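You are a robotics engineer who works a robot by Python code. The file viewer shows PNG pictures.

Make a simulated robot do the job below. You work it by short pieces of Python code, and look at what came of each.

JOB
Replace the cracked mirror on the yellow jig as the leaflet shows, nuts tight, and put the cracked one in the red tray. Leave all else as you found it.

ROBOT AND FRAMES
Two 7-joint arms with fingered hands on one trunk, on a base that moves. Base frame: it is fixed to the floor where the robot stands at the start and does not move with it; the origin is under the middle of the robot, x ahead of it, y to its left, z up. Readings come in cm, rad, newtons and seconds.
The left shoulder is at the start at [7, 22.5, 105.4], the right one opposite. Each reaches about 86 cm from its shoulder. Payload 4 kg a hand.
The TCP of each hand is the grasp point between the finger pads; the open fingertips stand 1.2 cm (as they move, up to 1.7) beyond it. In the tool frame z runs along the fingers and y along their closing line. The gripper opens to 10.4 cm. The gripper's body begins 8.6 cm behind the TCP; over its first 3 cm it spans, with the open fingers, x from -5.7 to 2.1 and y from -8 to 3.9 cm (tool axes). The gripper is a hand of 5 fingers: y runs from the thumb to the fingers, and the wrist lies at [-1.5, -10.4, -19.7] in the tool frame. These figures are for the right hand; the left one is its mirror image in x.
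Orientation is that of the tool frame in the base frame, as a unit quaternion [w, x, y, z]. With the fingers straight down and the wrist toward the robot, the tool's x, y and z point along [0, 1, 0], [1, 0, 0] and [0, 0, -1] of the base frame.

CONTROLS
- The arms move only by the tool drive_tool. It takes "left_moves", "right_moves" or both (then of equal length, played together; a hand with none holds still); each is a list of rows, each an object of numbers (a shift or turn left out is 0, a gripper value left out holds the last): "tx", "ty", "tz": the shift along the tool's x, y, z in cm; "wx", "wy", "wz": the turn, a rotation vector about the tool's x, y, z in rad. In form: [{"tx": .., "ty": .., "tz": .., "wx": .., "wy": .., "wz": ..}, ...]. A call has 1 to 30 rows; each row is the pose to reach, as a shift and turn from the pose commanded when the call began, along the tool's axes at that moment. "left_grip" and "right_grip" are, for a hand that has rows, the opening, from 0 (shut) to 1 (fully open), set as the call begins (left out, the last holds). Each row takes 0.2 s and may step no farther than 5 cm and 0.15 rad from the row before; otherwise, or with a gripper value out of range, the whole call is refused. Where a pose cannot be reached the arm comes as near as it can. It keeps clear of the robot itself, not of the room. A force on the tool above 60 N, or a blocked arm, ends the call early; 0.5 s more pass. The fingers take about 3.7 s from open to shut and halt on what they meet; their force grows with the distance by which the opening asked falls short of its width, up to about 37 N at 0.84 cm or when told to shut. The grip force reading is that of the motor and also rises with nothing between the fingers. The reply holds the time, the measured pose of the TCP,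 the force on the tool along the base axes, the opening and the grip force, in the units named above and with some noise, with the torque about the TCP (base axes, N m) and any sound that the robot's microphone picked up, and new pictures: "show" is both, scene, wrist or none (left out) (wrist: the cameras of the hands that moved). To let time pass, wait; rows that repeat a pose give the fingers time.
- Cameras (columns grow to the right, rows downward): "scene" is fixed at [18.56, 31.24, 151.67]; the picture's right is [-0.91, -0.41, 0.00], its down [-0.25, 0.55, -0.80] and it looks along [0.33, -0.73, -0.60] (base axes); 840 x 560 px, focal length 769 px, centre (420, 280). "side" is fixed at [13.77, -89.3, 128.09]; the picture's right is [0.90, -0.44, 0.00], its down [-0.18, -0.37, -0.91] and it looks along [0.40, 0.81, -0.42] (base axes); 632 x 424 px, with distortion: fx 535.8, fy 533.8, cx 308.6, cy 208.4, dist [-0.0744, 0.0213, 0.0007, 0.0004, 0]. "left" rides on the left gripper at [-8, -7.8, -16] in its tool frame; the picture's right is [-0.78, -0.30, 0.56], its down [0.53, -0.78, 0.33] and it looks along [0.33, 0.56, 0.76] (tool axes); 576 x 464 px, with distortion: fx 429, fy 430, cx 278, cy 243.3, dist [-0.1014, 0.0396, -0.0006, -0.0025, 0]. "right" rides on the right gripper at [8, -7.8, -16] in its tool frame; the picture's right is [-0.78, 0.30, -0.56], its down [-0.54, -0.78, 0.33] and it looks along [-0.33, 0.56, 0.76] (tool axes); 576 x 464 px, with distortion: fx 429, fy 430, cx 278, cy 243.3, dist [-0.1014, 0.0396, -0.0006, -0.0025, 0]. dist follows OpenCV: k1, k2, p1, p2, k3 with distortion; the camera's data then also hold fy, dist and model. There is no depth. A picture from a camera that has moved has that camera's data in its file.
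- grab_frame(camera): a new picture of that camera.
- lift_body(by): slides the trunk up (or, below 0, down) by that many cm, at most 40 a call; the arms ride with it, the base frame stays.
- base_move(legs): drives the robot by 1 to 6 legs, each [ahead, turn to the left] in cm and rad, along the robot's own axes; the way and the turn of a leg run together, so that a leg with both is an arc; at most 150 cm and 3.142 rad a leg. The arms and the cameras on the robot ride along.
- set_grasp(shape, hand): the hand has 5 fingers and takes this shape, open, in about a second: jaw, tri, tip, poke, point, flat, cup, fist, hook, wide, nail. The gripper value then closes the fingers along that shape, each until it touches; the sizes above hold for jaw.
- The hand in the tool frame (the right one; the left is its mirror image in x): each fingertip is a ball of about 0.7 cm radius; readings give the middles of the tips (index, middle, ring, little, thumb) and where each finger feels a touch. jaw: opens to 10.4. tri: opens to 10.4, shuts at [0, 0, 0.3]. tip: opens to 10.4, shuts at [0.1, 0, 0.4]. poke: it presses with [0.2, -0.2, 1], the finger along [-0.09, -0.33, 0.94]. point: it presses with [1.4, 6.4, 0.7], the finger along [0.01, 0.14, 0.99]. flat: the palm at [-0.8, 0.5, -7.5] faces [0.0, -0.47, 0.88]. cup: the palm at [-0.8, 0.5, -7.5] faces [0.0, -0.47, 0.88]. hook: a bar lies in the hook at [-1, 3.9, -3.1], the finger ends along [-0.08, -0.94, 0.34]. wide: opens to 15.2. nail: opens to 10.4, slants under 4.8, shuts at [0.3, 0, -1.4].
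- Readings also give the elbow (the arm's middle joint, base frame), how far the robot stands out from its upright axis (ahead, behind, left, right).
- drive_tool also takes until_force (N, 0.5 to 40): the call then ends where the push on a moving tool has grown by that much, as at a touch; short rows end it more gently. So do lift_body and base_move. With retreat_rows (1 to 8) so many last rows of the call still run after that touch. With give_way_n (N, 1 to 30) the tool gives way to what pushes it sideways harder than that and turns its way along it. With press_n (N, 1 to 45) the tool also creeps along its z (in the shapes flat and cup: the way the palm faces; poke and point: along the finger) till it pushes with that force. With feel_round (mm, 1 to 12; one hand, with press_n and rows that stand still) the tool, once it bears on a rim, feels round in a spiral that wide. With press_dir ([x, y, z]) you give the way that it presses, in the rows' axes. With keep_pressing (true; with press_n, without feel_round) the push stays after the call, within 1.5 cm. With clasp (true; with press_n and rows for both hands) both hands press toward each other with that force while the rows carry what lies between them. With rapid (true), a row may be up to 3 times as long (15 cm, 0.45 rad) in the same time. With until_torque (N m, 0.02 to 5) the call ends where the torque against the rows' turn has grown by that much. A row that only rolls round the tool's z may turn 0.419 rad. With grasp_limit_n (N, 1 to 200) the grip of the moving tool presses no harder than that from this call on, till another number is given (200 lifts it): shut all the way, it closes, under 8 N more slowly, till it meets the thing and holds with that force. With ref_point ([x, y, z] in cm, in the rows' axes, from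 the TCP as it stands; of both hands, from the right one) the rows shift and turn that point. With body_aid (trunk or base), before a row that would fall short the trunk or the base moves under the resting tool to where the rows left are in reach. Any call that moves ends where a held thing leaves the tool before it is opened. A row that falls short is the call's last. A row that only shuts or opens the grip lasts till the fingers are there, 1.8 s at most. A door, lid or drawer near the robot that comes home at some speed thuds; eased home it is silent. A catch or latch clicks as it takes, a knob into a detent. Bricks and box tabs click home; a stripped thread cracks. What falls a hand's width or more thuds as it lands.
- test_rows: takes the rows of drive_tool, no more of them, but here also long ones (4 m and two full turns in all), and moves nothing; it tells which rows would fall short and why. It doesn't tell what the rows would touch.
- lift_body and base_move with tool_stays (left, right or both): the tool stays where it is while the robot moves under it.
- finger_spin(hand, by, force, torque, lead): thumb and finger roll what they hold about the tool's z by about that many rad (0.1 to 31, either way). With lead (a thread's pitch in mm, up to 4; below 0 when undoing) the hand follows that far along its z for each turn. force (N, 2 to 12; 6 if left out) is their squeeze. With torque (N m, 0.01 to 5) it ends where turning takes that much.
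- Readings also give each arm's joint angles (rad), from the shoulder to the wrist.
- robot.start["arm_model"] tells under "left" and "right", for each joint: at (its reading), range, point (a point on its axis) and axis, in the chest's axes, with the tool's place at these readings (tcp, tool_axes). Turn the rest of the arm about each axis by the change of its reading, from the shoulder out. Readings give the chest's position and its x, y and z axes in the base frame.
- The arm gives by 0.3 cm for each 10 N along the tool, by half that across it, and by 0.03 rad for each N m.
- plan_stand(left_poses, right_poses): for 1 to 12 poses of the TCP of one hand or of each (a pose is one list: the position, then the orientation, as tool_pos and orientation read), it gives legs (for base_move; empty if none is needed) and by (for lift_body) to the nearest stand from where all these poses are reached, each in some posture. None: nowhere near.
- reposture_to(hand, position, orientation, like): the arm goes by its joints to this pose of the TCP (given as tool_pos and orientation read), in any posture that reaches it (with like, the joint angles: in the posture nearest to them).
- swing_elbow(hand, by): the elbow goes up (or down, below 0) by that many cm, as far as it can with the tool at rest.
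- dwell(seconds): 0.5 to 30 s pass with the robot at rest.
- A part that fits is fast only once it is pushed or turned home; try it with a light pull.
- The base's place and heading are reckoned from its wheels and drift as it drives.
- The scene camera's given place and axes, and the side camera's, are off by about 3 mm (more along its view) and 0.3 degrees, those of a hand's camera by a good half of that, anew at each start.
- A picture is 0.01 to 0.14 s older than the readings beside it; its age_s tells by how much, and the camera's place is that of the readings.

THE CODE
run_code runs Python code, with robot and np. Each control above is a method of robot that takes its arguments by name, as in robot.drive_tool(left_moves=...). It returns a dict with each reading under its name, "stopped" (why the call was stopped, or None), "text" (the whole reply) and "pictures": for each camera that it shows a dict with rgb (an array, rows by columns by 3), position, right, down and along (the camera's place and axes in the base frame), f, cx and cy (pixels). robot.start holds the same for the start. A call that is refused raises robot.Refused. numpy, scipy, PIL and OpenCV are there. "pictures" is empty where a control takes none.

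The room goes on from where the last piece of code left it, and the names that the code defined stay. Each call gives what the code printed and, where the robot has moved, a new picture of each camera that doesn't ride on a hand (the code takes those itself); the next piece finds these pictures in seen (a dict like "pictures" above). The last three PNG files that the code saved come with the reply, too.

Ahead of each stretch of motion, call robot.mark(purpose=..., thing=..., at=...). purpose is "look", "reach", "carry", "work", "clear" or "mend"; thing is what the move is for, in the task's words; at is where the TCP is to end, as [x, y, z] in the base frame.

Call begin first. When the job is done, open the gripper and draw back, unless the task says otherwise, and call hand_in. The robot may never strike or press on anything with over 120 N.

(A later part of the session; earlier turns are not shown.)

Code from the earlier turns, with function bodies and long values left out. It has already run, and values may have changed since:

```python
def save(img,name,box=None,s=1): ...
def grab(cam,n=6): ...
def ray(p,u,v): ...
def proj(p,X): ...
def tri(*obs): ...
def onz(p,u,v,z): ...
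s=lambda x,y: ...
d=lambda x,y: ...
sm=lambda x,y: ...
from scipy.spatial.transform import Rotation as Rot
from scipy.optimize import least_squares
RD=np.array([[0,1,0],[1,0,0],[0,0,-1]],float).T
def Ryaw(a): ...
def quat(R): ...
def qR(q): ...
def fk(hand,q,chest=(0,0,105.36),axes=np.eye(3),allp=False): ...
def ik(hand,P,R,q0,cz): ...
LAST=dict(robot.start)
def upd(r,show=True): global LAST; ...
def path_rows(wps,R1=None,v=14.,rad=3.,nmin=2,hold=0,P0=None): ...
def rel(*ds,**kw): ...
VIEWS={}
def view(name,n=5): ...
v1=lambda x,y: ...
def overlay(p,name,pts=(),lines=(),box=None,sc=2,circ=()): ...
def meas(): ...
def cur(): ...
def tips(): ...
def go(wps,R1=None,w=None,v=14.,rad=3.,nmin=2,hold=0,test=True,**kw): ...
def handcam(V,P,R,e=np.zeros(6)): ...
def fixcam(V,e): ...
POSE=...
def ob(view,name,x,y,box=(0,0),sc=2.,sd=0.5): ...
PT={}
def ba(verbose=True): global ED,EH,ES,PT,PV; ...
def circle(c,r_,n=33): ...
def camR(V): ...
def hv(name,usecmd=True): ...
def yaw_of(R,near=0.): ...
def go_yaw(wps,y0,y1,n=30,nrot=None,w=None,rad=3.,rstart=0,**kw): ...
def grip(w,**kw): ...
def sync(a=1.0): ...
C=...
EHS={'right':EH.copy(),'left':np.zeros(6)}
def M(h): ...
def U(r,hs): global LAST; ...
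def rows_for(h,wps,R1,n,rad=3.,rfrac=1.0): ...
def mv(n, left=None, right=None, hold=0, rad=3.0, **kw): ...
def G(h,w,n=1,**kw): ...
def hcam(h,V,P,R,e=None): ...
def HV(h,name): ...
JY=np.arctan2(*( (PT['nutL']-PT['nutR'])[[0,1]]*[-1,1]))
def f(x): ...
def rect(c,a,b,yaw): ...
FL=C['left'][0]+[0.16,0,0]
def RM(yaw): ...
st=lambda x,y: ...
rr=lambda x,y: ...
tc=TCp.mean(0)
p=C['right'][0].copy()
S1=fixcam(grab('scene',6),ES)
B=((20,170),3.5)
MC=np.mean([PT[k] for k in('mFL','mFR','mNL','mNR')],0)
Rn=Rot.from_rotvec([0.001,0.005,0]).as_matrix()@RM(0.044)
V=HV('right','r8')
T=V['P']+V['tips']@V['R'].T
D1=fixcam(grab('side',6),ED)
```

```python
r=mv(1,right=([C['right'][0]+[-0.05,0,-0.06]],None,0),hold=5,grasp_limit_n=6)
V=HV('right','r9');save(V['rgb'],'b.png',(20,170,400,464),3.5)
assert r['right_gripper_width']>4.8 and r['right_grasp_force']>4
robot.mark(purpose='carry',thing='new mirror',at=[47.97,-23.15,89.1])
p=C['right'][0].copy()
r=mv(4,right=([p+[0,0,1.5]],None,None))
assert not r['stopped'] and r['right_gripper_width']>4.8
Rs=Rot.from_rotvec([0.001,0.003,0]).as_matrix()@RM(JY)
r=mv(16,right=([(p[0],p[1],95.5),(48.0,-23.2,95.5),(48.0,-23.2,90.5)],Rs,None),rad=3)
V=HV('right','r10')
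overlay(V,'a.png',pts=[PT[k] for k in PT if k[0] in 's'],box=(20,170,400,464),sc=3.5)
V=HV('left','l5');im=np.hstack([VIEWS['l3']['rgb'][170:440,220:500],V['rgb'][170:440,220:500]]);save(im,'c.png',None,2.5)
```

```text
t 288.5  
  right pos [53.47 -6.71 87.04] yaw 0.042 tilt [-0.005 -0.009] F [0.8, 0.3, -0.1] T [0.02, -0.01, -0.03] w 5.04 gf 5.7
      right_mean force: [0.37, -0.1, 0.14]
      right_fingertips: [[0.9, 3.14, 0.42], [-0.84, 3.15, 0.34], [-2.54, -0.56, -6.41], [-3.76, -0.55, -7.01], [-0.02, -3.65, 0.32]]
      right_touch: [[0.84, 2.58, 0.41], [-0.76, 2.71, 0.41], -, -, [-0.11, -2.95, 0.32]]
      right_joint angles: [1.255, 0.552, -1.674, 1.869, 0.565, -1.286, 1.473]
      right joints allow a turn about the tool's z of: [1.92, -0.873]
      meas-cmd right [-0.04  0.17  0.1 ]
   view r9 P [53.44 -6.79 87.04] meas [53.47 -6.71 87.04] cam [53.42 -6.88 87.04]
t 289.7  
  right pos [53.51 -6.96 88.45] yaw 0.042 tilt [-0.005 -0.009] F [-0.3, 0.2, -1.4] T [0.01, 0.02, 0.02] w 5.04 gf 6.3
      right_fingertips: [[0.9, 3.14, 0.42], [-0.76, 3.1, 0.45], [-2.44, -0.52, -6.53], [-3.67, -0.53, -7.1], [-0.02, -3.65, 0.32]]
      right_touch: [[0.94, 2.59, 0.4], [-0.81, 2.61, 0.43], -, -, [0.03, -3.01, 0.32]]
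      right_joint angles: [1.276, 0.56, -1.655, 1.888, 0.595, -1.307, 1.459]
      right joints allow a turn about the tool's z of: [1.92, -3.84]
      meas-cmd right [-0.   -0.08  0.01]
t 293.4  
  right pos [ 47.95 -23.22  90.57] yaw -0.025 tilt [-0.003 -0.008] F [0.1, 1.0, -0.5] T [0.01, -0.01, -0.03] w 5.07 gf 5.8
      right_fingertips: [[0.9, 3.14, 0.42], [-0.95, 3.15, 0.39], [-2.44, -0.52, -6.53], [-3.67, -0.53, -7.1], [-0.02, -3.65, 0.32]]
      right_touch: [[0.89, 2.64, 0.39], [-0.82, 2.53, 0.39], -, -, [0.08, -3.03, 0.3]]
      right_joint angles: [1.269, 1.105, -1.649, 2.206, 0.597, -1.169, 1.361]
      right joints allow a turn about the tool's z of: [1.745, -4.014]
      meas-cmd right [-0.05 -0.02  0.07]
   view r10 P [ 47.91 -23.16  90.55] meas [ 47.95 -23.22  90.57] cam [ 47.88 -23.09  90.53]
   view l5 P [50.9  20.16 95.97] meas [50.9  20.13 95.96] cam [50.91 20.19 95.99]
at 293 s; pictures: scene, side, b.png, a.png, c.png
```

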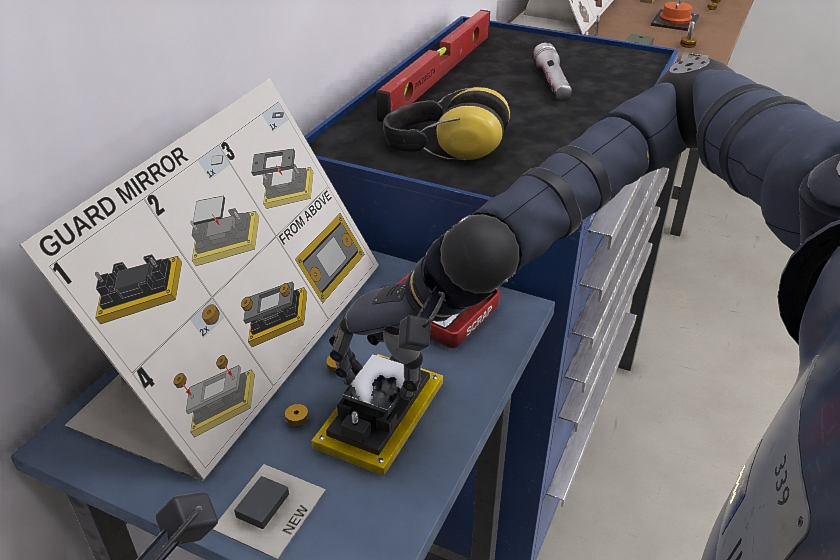

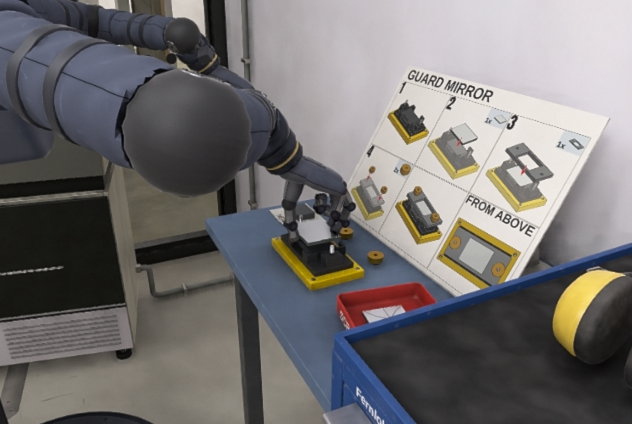

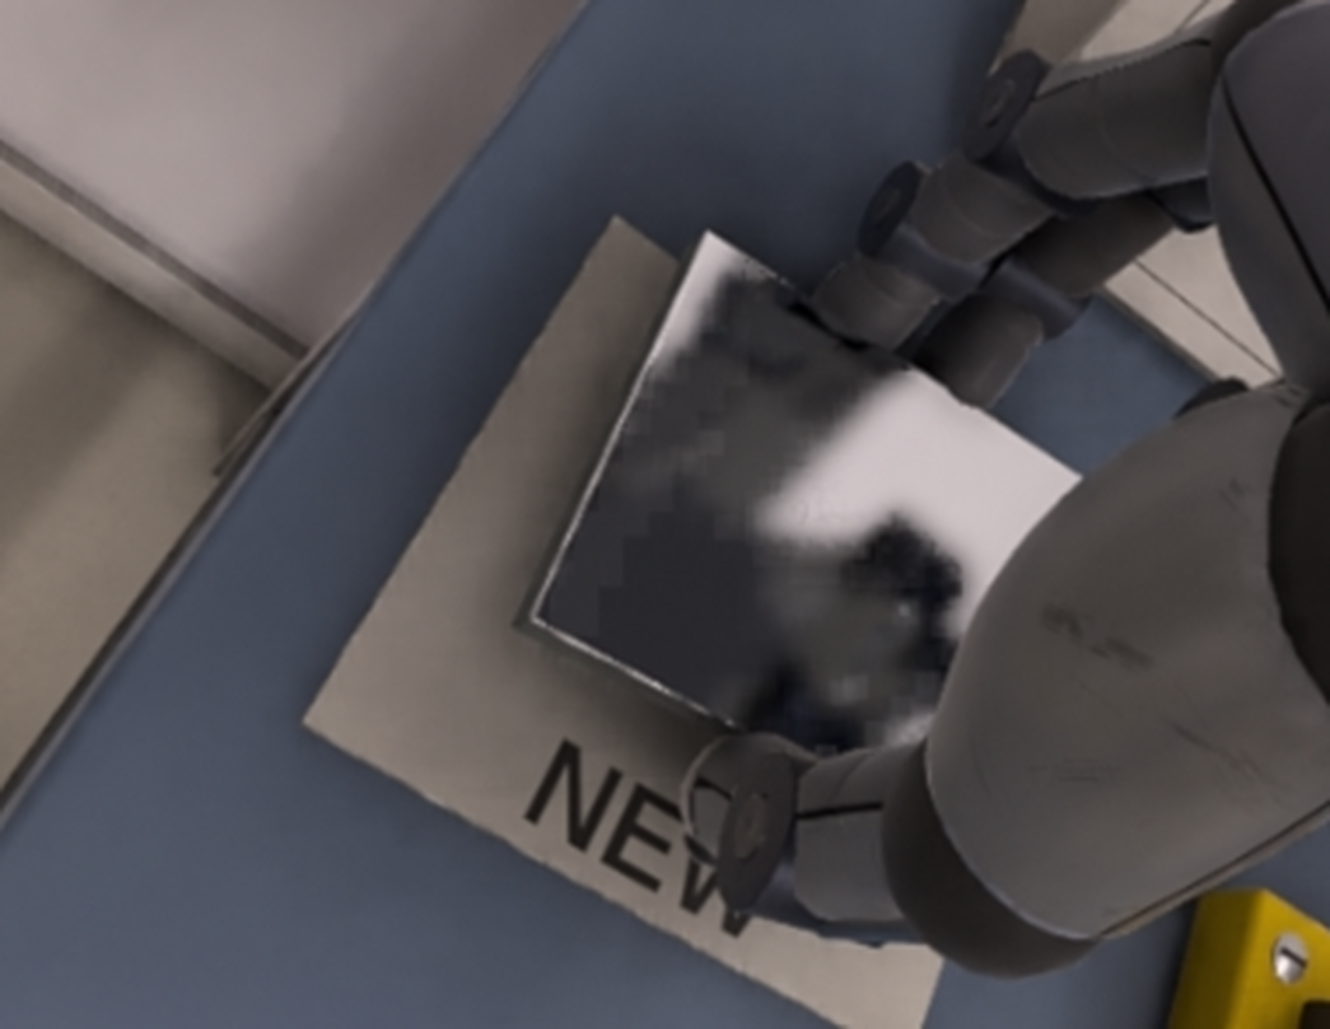

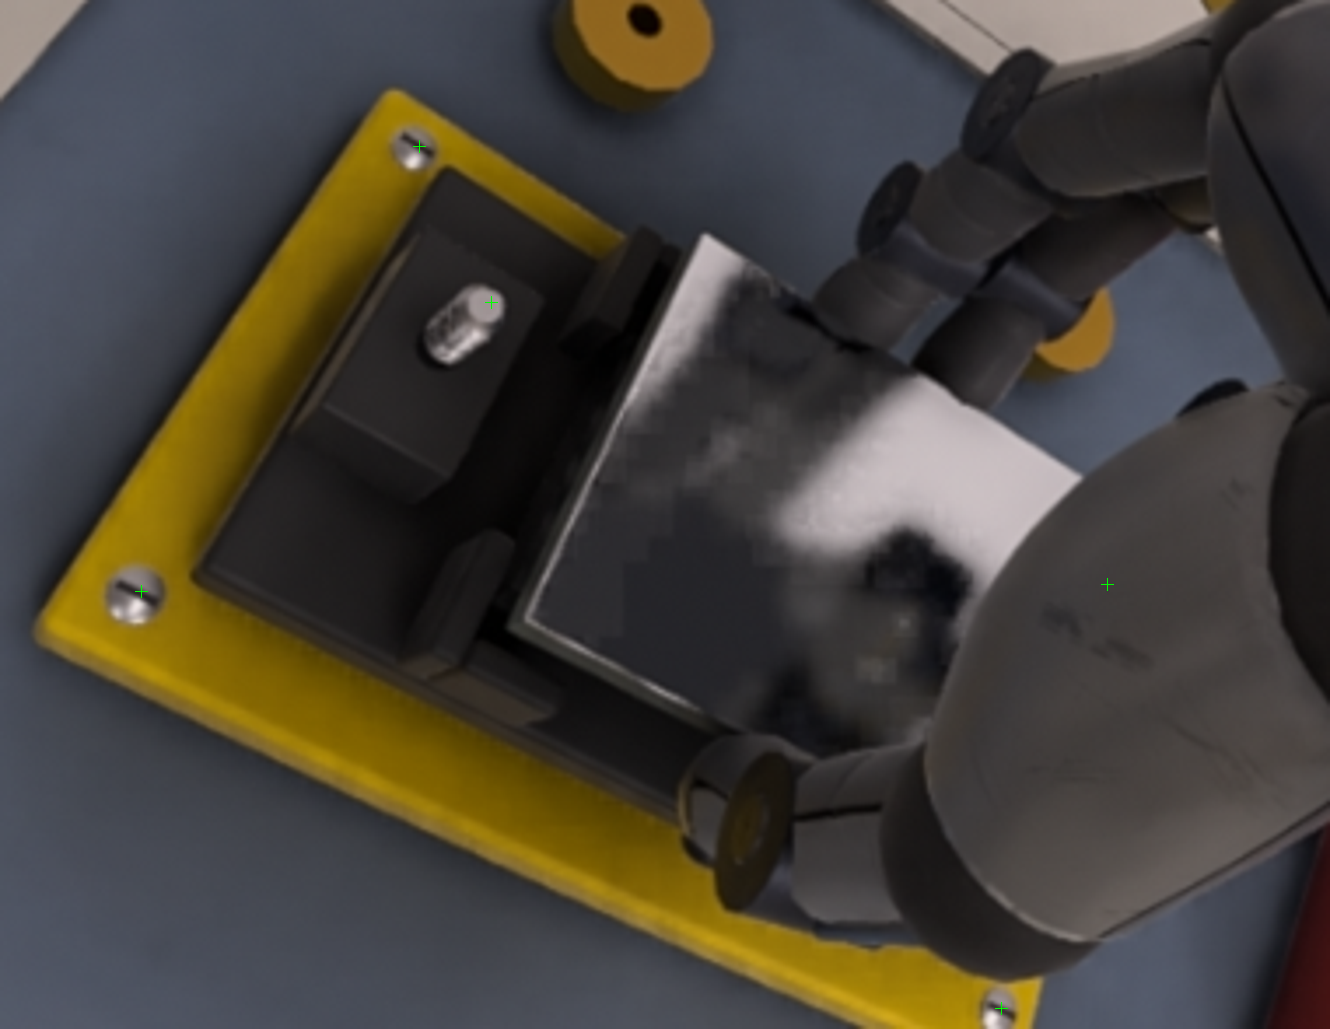

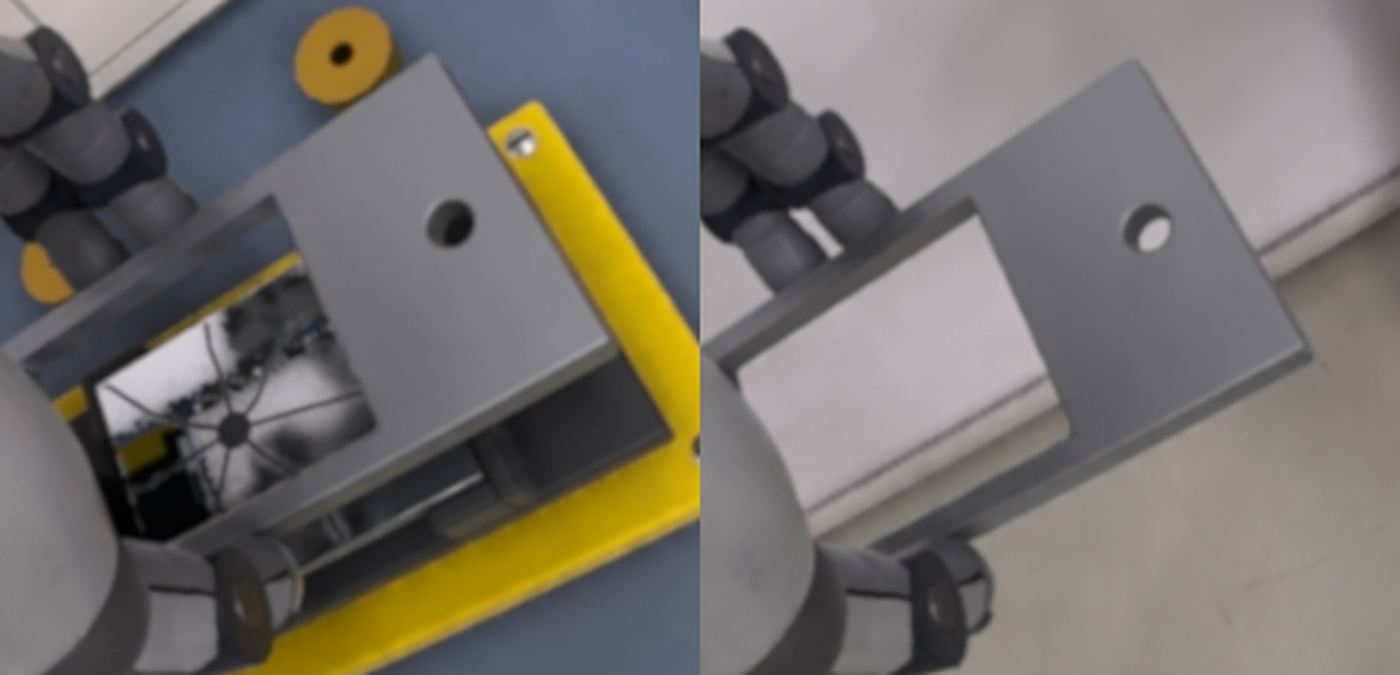

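```python
def pnp(V,obs,box=(0,0),sc=2.,sdp=0.07,sdr=0.0012):
    h=V['h']
    def mk(x): return hcam(h,V,V['P']+x[:3],Rot.from_rotvec(x[3:]).as_matrix()@V['R'])
    def f(x):
        c=mk(x);return np.r_[np.concatenate([(proj(c,PT[k])[0]-(np.array(box)+np.array(q)/sc))/0.5 for k,q in obs.items()]),x[:3]/sdp,x[3:]/sdr]
    so=least_squares(f,np.zeros(6));c=mk(so.x);print('   pnp P',c['P'].round(3),'res',so.fun.round(1));return c
c=pnp(VIEWS['r10'],dict(sFL=(414,148),sNL=(135,595),sNR=(999,1010),studL=(485,304)),*B)
z=c['P'][2]-0.15;print('new',onz(c,20+705/3.5,170+233/3.5,z),onz(c,20+524/3.5,170+621/3.5,z))
c=pnp(VIEWS['r4'],dict(sFL=(354,130),sNL=(117,511),sNR=(856,864),studL=(414,264)),(20,170),3)
z=c['P'][2]-0.15;print('old lifted',onz(c,20+609/3,170+204/3,z),onz(c,20+454/3,170+533/3,z))
c=pnp(VIEWS['r3'],dict(sFL=(450,112),sNL=(161,578),sNR=(1063,1015),studL=(534,268)),*B)
z=c['P'][2]-0.15;print('old gripped',onz(c,20+714/3.5,170+235/3.5,z),onz(c,20+535/3.5,170+620/3.5,z))
c=pnp(VIEWS['r2'],dict(sFL=(456,103),sNL=(166,571),sNR=(1071,1012),studL=(543,259)),*B)
print('old seated',onz(c,20+723/3.5,170+222/3.5,z),onz(c,20+543/3.5,170+609/3.5,z))
print(LAST['left_fingertips'],LAST['left_touch'],LAST['left_grasp_force'])
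g=lambda im:(255*(im/255.)**0.5).astype(np.uint8)
save(np.hstack([g(VIEWS['r2']['f32'][210:390,130:270]),g(VIEWS['r3']['f32'][210:390,130:270])]),'a.png',None,5)
```

```text
pnp P [ 47.962 -23.207  90.56 ] res [ 0.4 -0.2 -0.  -0.5 -0.4  0.3  0.3  0.3  0.7 -0.7  0.2  0.2 -0.1 -0.5]
new [ 50.58 -19.77  90.41] [ 45.   -19.66  90.41]
   pnp P [ 47.946 -23.194  90.665] res [ 0.6 -0.3 -0.  -0.1 -0.9  0.6  0.1 -0.2  0.   0.7 -0.3  0.3 -0.1 -0.7]
old lifted [ 50.55 -19.86  90.52] [ 45.01 -19.71  90.52]
   pnp P [ 47.959 -23.135  89.149] res [ 0.1 -0.1 -0.2  0.1 -0.3  0.3  0.5 -0.3  0.2 -0.4  0.6  0.2  0.  -0.3]
old gripped [ 50.64 -19.83  89.  ] [ 45.07 -19.7   89.  ]
   pnp P [ 47.91  -23.131  88.974] res [ 0.3  0.3 -0.1 -0.1 -0.5  0.6  0.3 -0.5 -0.  -0.   0.2  0.2  0.1 -0.6]
old seated [ 50.71 -19.81  89.  ] [ 45.11 -19.68  89.  ]
[[-0.9, 3.2, 0.39], [0.89, 3.26, 0.34], [2.41, -0.4, -6.56], [3.7, -0.51, -6.96], [0.14, -3.55, 0.3]] [[-0.9, 2.69, 0.42], [0.93, 2.83, 0.39], None, None, [0.16, -3.11, 0.25]] 7.9
at 293 s; pictures: a.png
```

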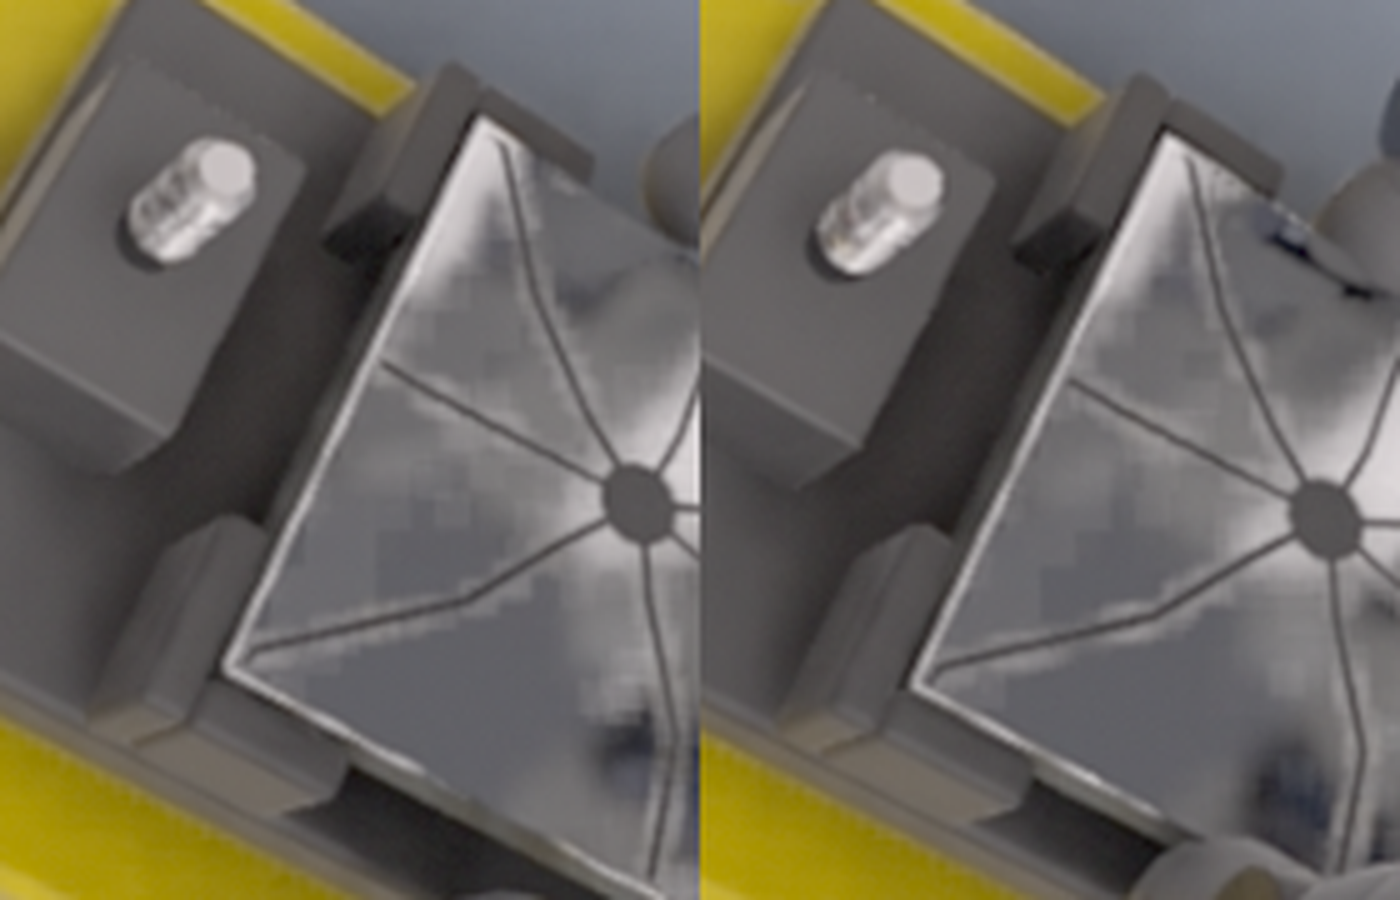

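```python
p=C['right'][0]+[0.12,-0.03,0]
r=mv(4,right=([(p[0],p[1],89.55)],None,None),until_force=3)
V=HV('right','r11')
overlay(V,'a.png',pts=[PT[k] for k in PT if k[0] in 's'],box=(20,170,400,464),sc=3.5)
```

```text
t 294.5  
  right pos [ 48.02 -23.33  89.5 ] yaw -0.025 tilt [-0.002 -0.007] F [-0.2, 0.3, -0.6] T [0.01, -0.01, 0.0] w 5.1 gf 6.0
      right_fingertips: [[0.9, 3.14, 0.42], [-0.95, 3.15, 0.39], [-2.53, -0.3, -6.49], [-3.67, -0.53, -7.1], [-0.02, -3.65, 0.32]]
      right_touch: [[0.92, 2.55, 0.37], [-0.86, 2.54, 0.38], -, -, [0.0, -2.95, 0.32]]
      right_joint angles: [1.248, 1.1, -1.655, 2.189, 0.571, -1.152, 1.368]
      right joints allow a turn about the tool's z of: [1.745, -4.014]
      meas-cmd right [-0.1  -0.1  -0.05]
   view r11 P [ 47.99 -23.31  89.51] meas [ 48.02 -23.33  89.5 ] cam [ 47.96 -23.29  89.52]
at 295 s; pictures: scene, side, a.png
```

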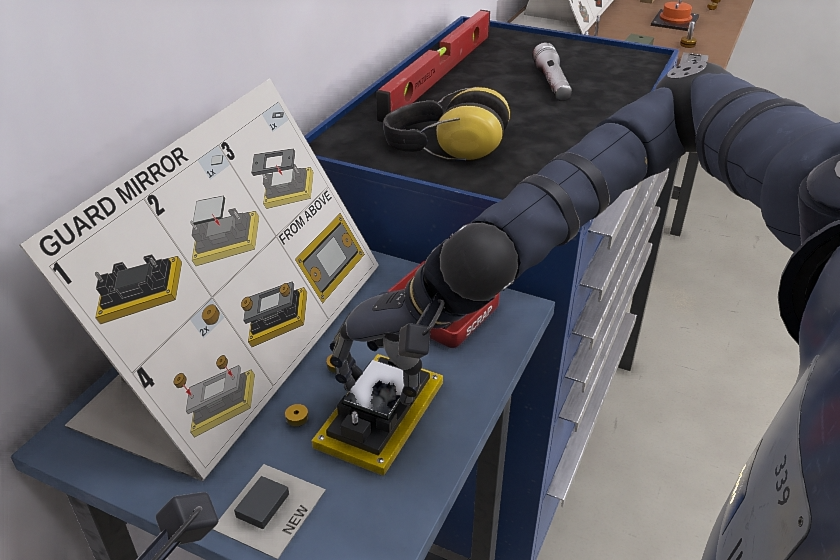

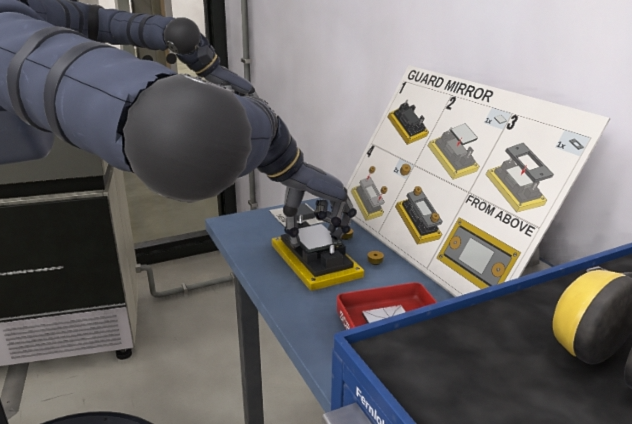

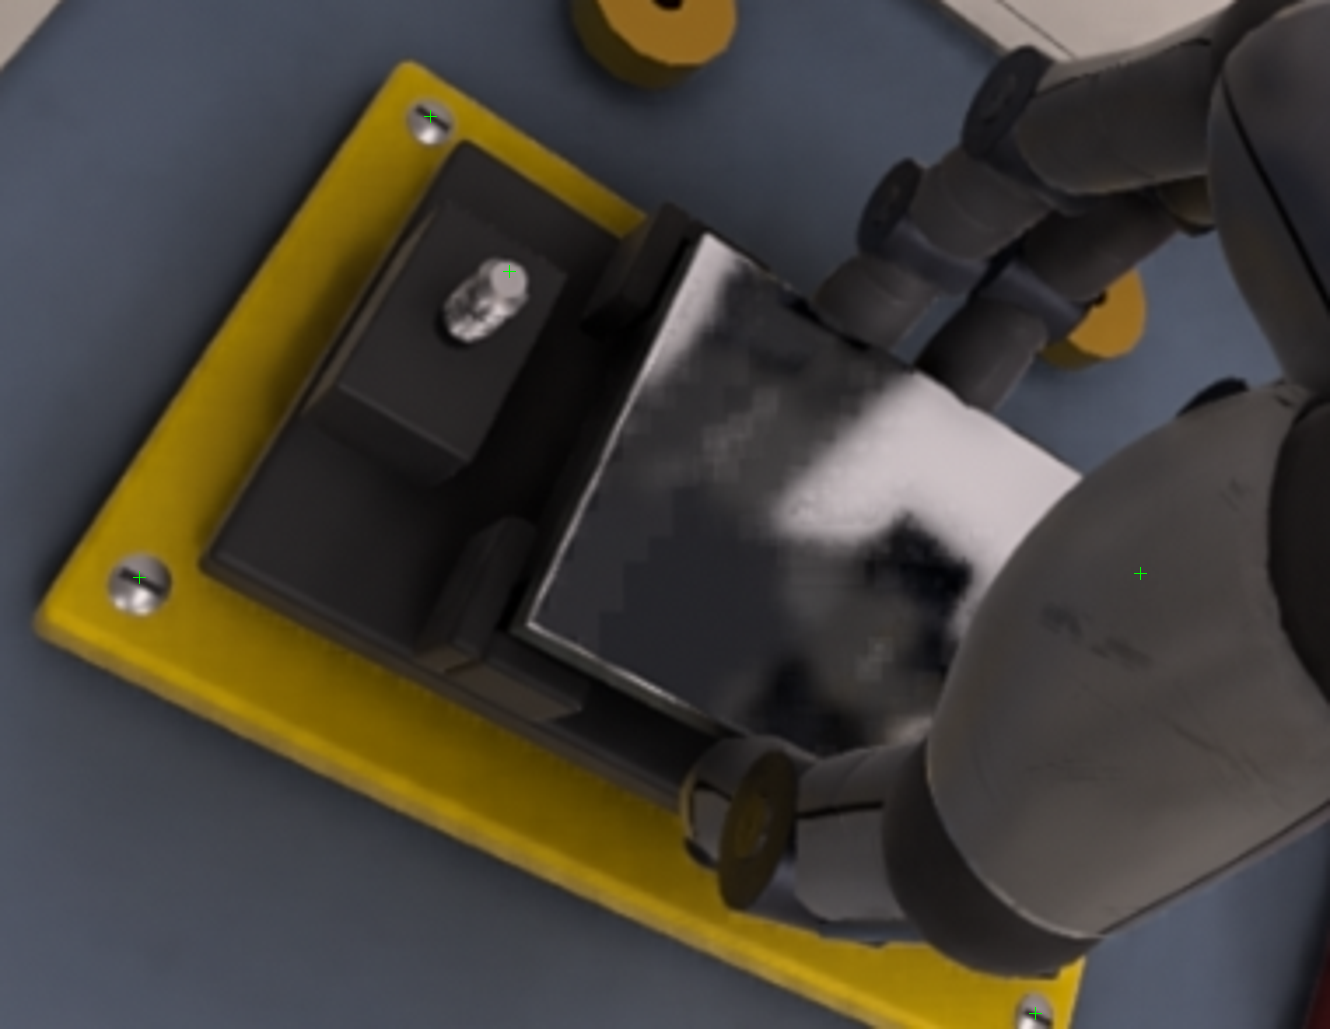

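```python
c=pnp(VIEWS['r11'],dict(sFL=(430,122),sNL=(139,584),sNR=(1035,1015),studL=(507,278)),*B)
z=c['P'][2]-0.15;a_,b_=onz(c,20+705/3.5,170+233/3.5,z),onz(c,20+526/3.5,170+625/3.5,z);print('new',a_,b_)
dl=(np.array([50.70,-19.80])-a_[:2]+np.array([45.11,-19.67])-b_[:2])/2;print(dl);assert np.abs(dl).max()<0.15
p=C['right'][0]+[dl[0],dl[1],0]
r=mv(7,right=([(p[0],p[1],89.45),(p[0],p[1],88.9)],None,None),rad=0.05,until_force=2.5)
V=HV('right','r12')
overlay(V,'a.png',pts=[PT[k] for k in PT if k[0] in 'so'],box=(20,170,400,464),sc=3.5)
D1=fixcam(grab('side',6),ED)
overlay(D1,'b.png',box=(265,190,375,280),sc=10)
```

```text
pnp P [ 48.032 -23.283  89.565] res [-0.4 -0.5  0.2 -0.4 -0.2  0.7  0.4 -0.   0.6  0.4  0.8  0.3 -0.  -0.4]
new [ 50.65 -19.85  89.42] [ 45.04 -19.77  89.42]
[0.06  0.075]
t 296.2  
  right pos [ 48.16 -23.16  89.02] yaw -0.025 tilt [-0.002 -0.01 ] F [-0.1, 0.2, 0.8] T [0.04, 0.05, 0.0] w 5.1 gf 5.7
      right_fingertips: [[0.9, 3.14, 0.42], [-0.95, 3.15, 0.39], [-2.53, -0.3, -6.49], [-3.67, -0.53, -7.1], [-0.02, -3.65, 0.32]]
      right_touch: [[0.9, 2.64, 0.47], [-0.86, 2.58, 0.36], -, -, [0.1, -3.04, 0.34]]
      right_joint angles: [1.234, 1.089, -1.658, 2.176, 0.557, -1.147, 1.375]
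      right joints allow a turn about the tool's z of: [1.745, -4.014]
      meas-cmd right [-0.02 -0.    0.12]
   view r12 P [ 48.18 -23.16  88.99] meas [ 48.16 -23.16  89.02] cam [ 48.19 -23.16  88.96]
at 296 s; pictures: scene, side, a.png, b.png
```

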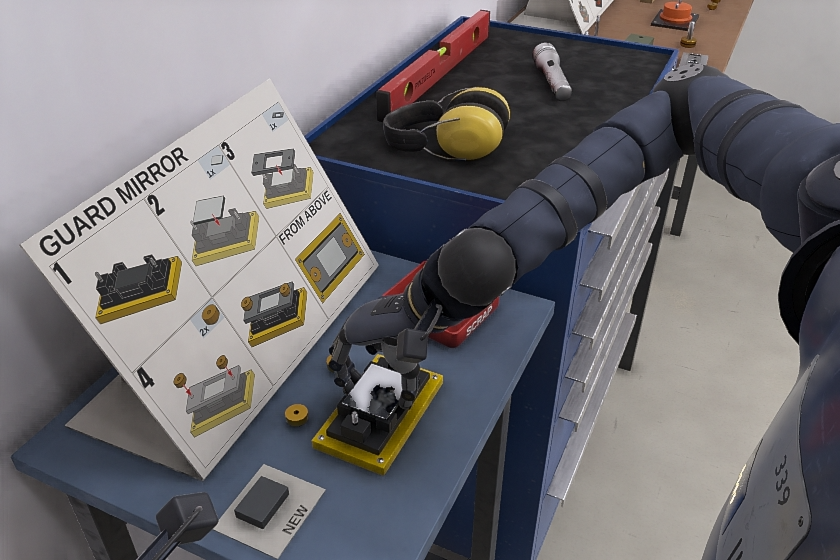

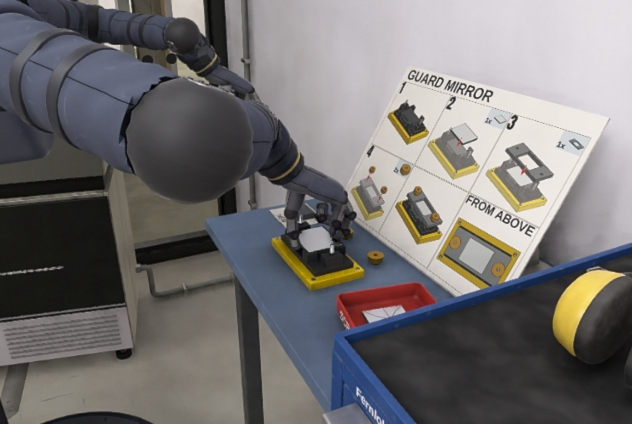

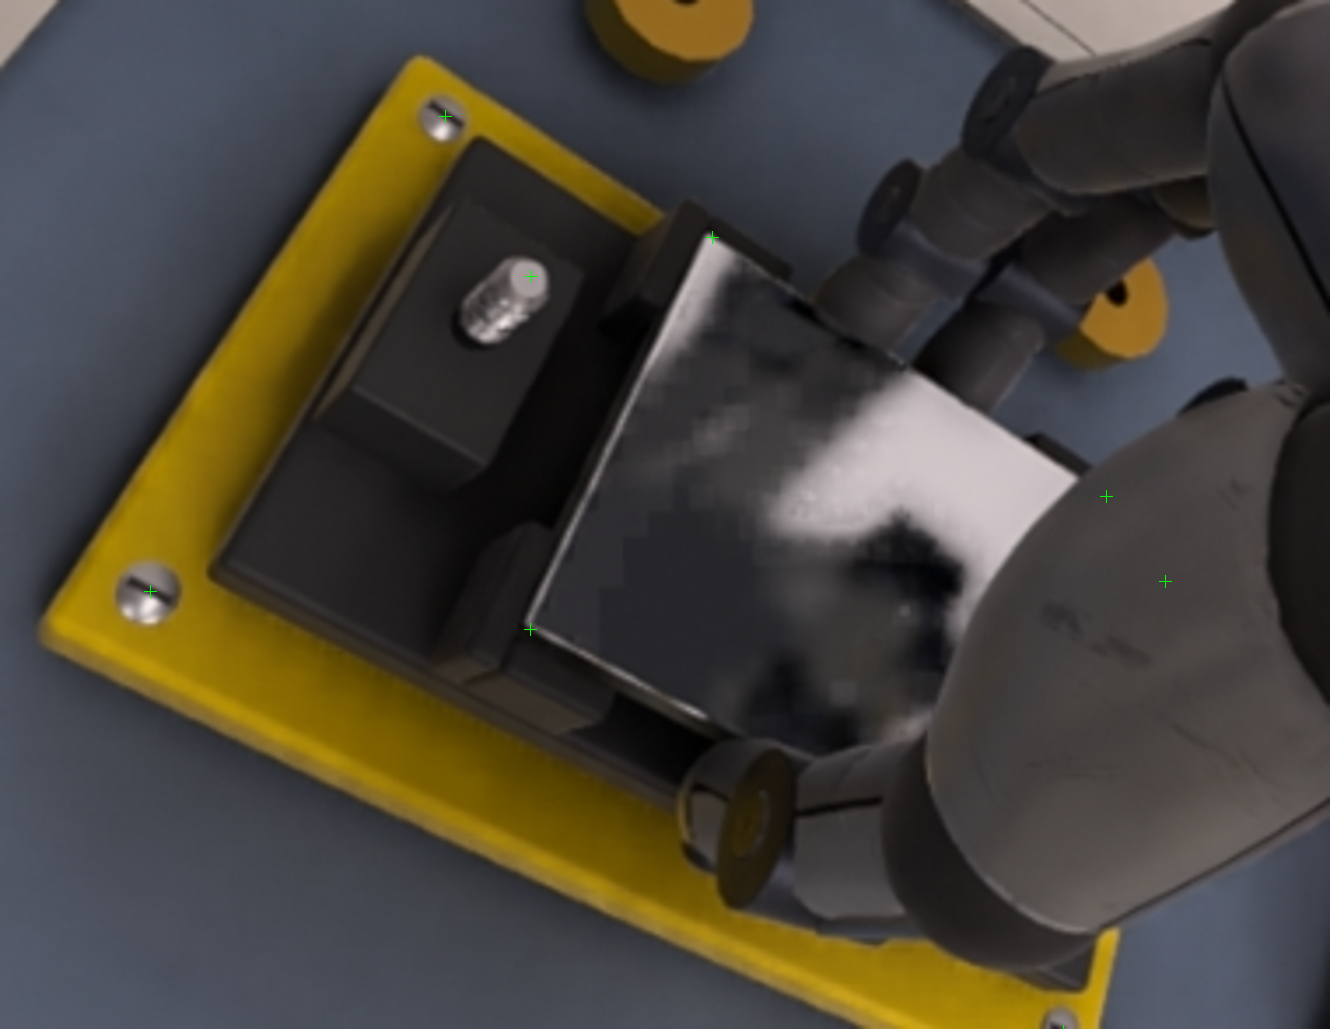

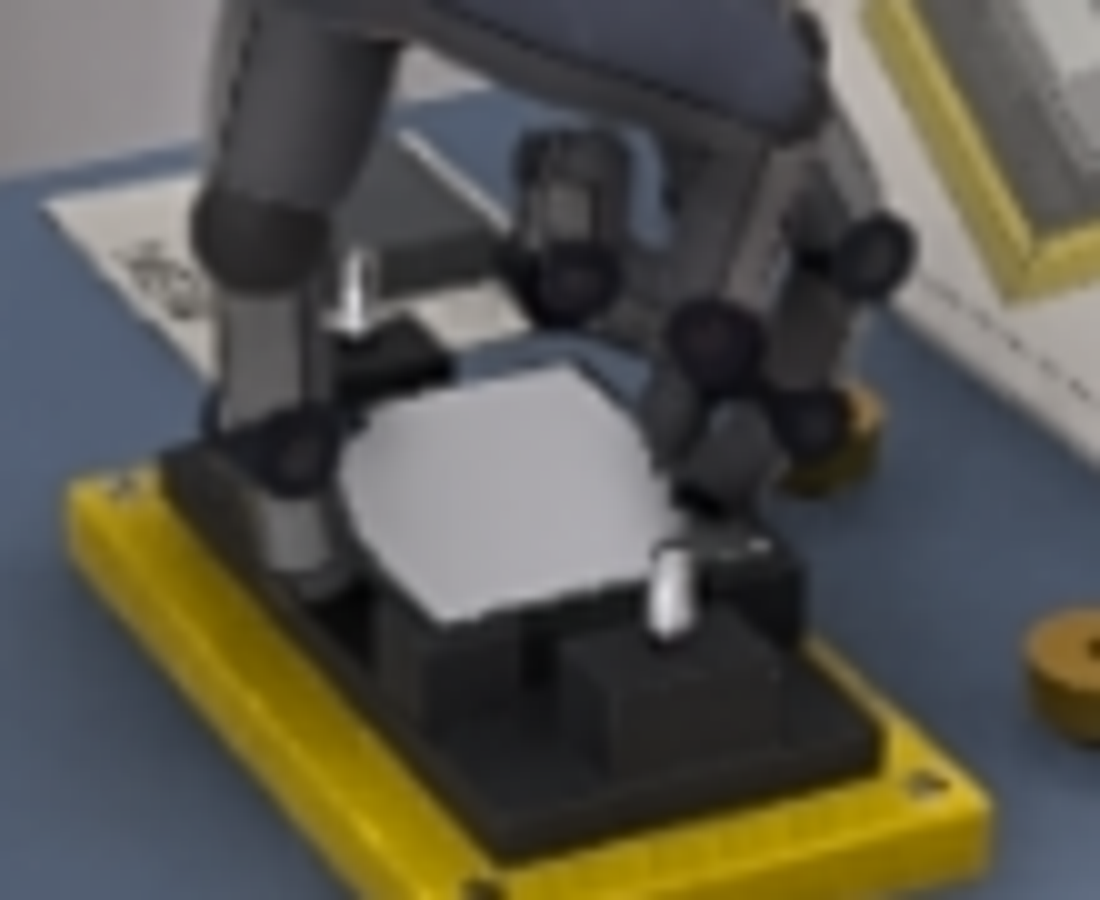

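```python
robot.mark(purpose='clear',thing='new mirror',at=[48,-48,101])
r=G('right',6.7)
p=C['right'][0].copy()
r=mv(4,right=([(p[0]-0.1,p[1],92.4)],None,None))
V=HV('right','r13')
overlay(V,'a.png',pts=[PT[k] for k in PT if k[0] in 'so'],box=(20,170,400,464),sc=3.5)
S1=fixcam(grab('scene',6),ES);overlay(S1,'c.png',box=(290,320,470,490),sc=6)
```

```text
t 297.7  
  right pos [ 48.16 -23.16  88.98] yaw -0.023 tilt [-0.001 -0.007] F [-0.5, 0.5, -0.2] T [-0.02, 0.03, -0.02] w 6.79 gf 0.0
      right_mean force: [0.11, -0.13, 0.01]
      right_fingertips: [[0.94, 3.97, 0.36], [-0.87, 3.99, 0.38], [-2.5, -0.58, -5.67], [-3.58, -0.8, -6.42], [0.0, -4.21, 0.28]]
      right_joint angles: [1.234, 1.089, -1.658, 2.175, 0.557, -1.145, 1.375]
      right joints allow a turn about the tool's z of: [1.745, -4.014]
t 298.9  
  right pos [ 48.06 -23.21  92.47] yaw -0.025 tilt [-0.003 -0.011] F [-0.1, 0.2, -0.7] T [-0.01, -0.03, 0.02] w 6.79 gf 0.0
      right_fingertips: [[0.94, 3.97, 0.36], [-0.87, 3.99, 0.38], [-2.49, -0.71, -5.65], [-3.64, -0.77, -6.2], [0.0, -4.21, 0.28]]
      right_joint angles: [1.292, 1.115, -1.611, 2.225, 0.651, -1.203, 1.332]
      right joints allow a turn about the tool's z of: [1.745, -4.014]
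      meas-cmd right [-0.02 -0.05  0.07]
   view r13 P [ 48.1  -23.15  92.5 ] meas [ 48.06 -23.21  92.47] cam [ 48.15 -23.09  92.54]
at 299 s; pictures: scene, side, a.png, c.png
```

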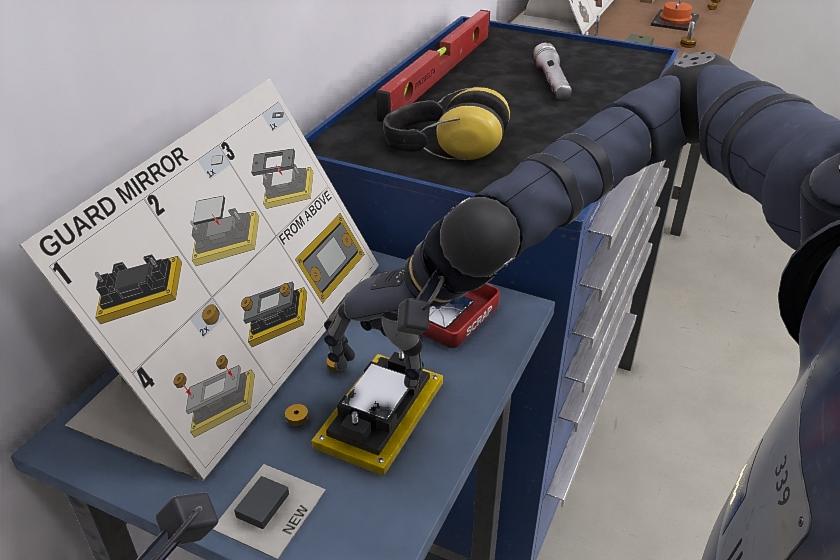

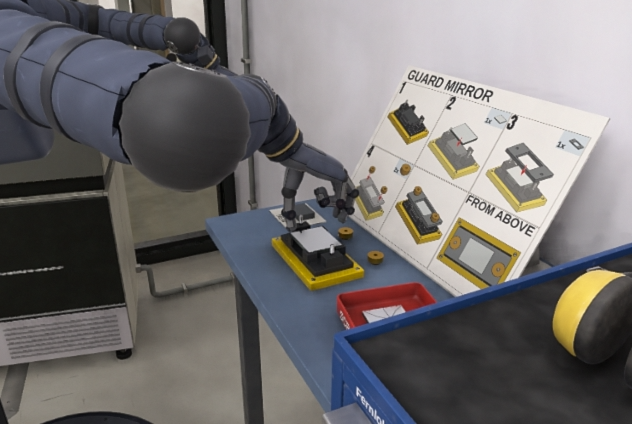

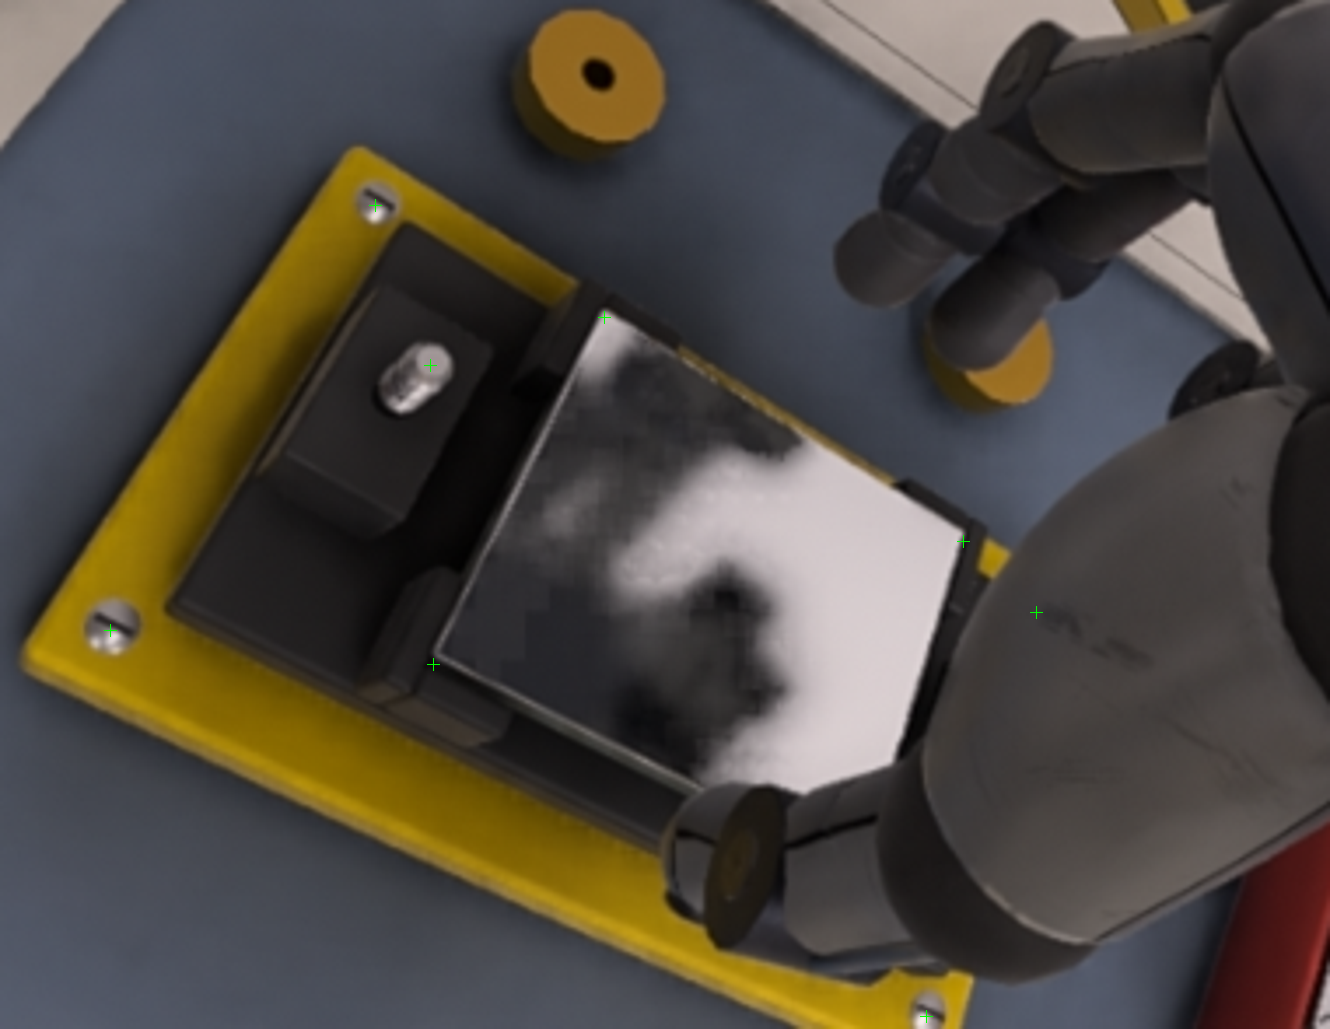

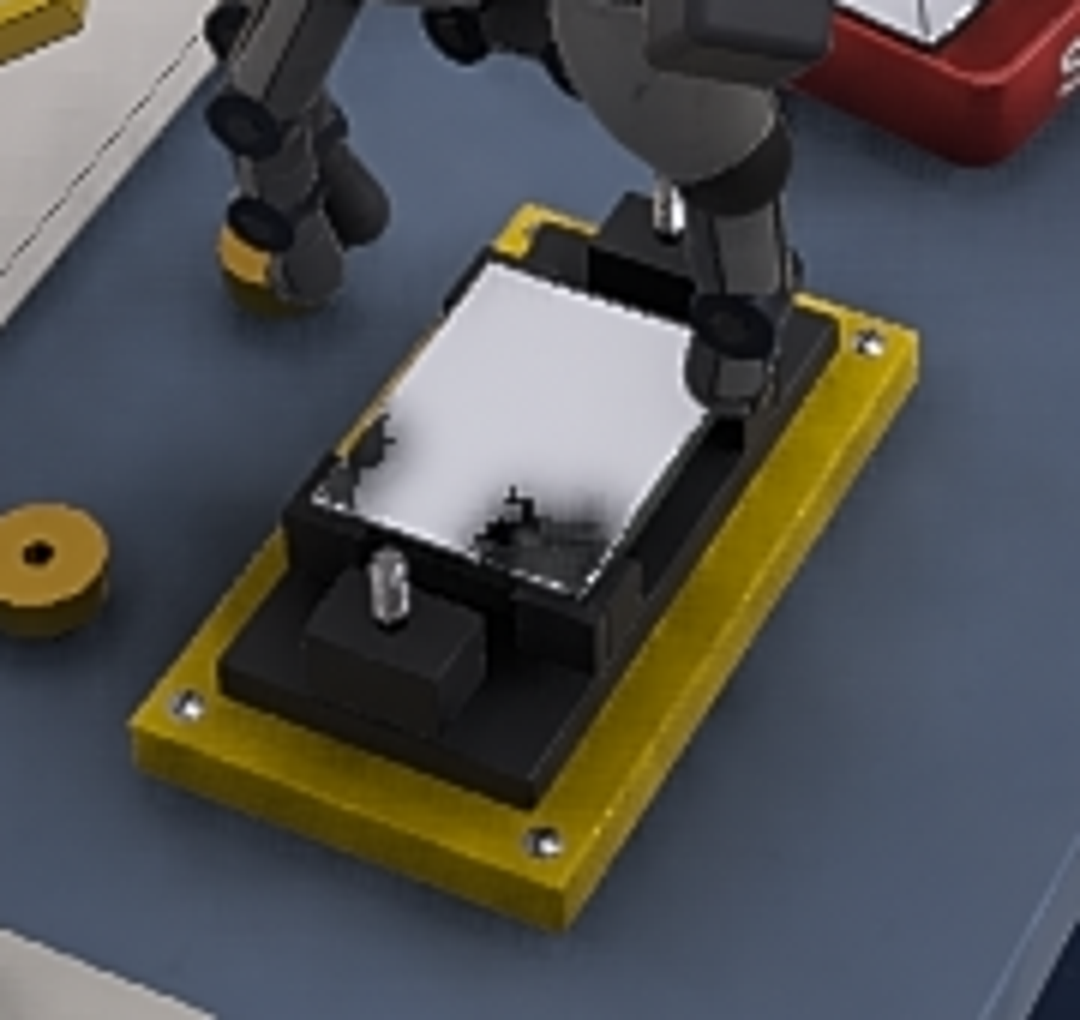

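```python
robot.mark(purpose='carry',thing='frame over the mirror',at=[float(x) for x in FL])
p=C['right'][0].copy()
r=mv(22,left=([FL+[0,0,6],FL+[0,0,2.8]],None,None),right=([(p[0],p[1],97),(48,-40,101.2),(48,-48,101.2)],RD,None),rad=4)
V=HV('left','l6')
overlay(V,'a.png',pts=[PT[k] for k in PT if k[0] in 's'],box=(200,120,576,464),sc=3.5)
D1=fixcam(grab('side',6),ED)
overlay(D1,'b.png',box=(265,180,375,280),sc=10)
print(robot.test_rows(left_moves=[dict(tz=1),dict(tz=2),dict(tz=3),dict(tz=3.5),dict(tz=3.5,tx=-0.4)])['text'])
```

```text
t 303.7  
  left pos [ 48.04 -23.07  92.58] yaw -0.025 tilt [ 0.003 -0.   ] F [0.0, -0.1, -1.8] T [-0.01, -0.03, 0.0] w 5.25 gf 8.1
  right pos [ 47.95 -47.99 101.31] yaw 0.003 tilt [ 0.    -0.008] F [-0.4, 0.2, -0.6] T [-0.01, 0.0, 0.01] w 6.79 gf 0.0
      left_fingertips: [[-0.9, 3.2, 0.39], [0.89, 3.26, 0.34], [2.41, -0.4, -6.56], [3.7, -0.51, -6.96], [-0.02, -3.61, 0.34]]
      left_touch: [[-0.9, 2.71, 0.46], [0.89, 2.7, 0.39], -, -, [0.04, -3.07, 0.36]]
      left_joint angles: [1.267, -0.34, -1.569, 1.243, 0.621, -1.567, 1.557]
      right_fingertips: [[0.94, 3.97, 0.36], [-0.87, 3.99, 0.38], [-2.49, -0.71, -5.65], [-3.64, -0.77, -6.2], [0.0, -4.21, 0.28]]
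      right_joint angles: [1.422, 1.634, -1.457, 1.892, 1.374, -0.906, 0.328]
      left joints allow a turn about the tool's z of: [2.094, 0.0]
      right joints allow a turn about the tool's z of: [2.793, -2.967]
      meas-cmd left [-0.05  0.18  0.  ]
      meas-cmd right [-0.05  0.01  0.11]
   view l6 P [ 48.01 -23.11  92.54] meas [ 48.04 -23.07  92.58] cam [ 47.98 -23.16  92.5 ]
left hand would fall short: row 5 (row 5: the arm would meet the robot's body; short by 0.3 cm and 0.0 rad; the last pose is in reach with the trunk moved by -5.0 cm; with body_aid the robot looks for a place from which the rows are in reach)
left fingertips at the last pose, as now bent (base frame): [[51.1, -24.5, 88.7], [51.3, -22.7, 88.7], [47.6, -21.1, 95.7], [47.5, -19.9, 96.1], [44.4, -23.5, 88.8]]
at 304 s; pictures: scene, side, a.png, b.png
```

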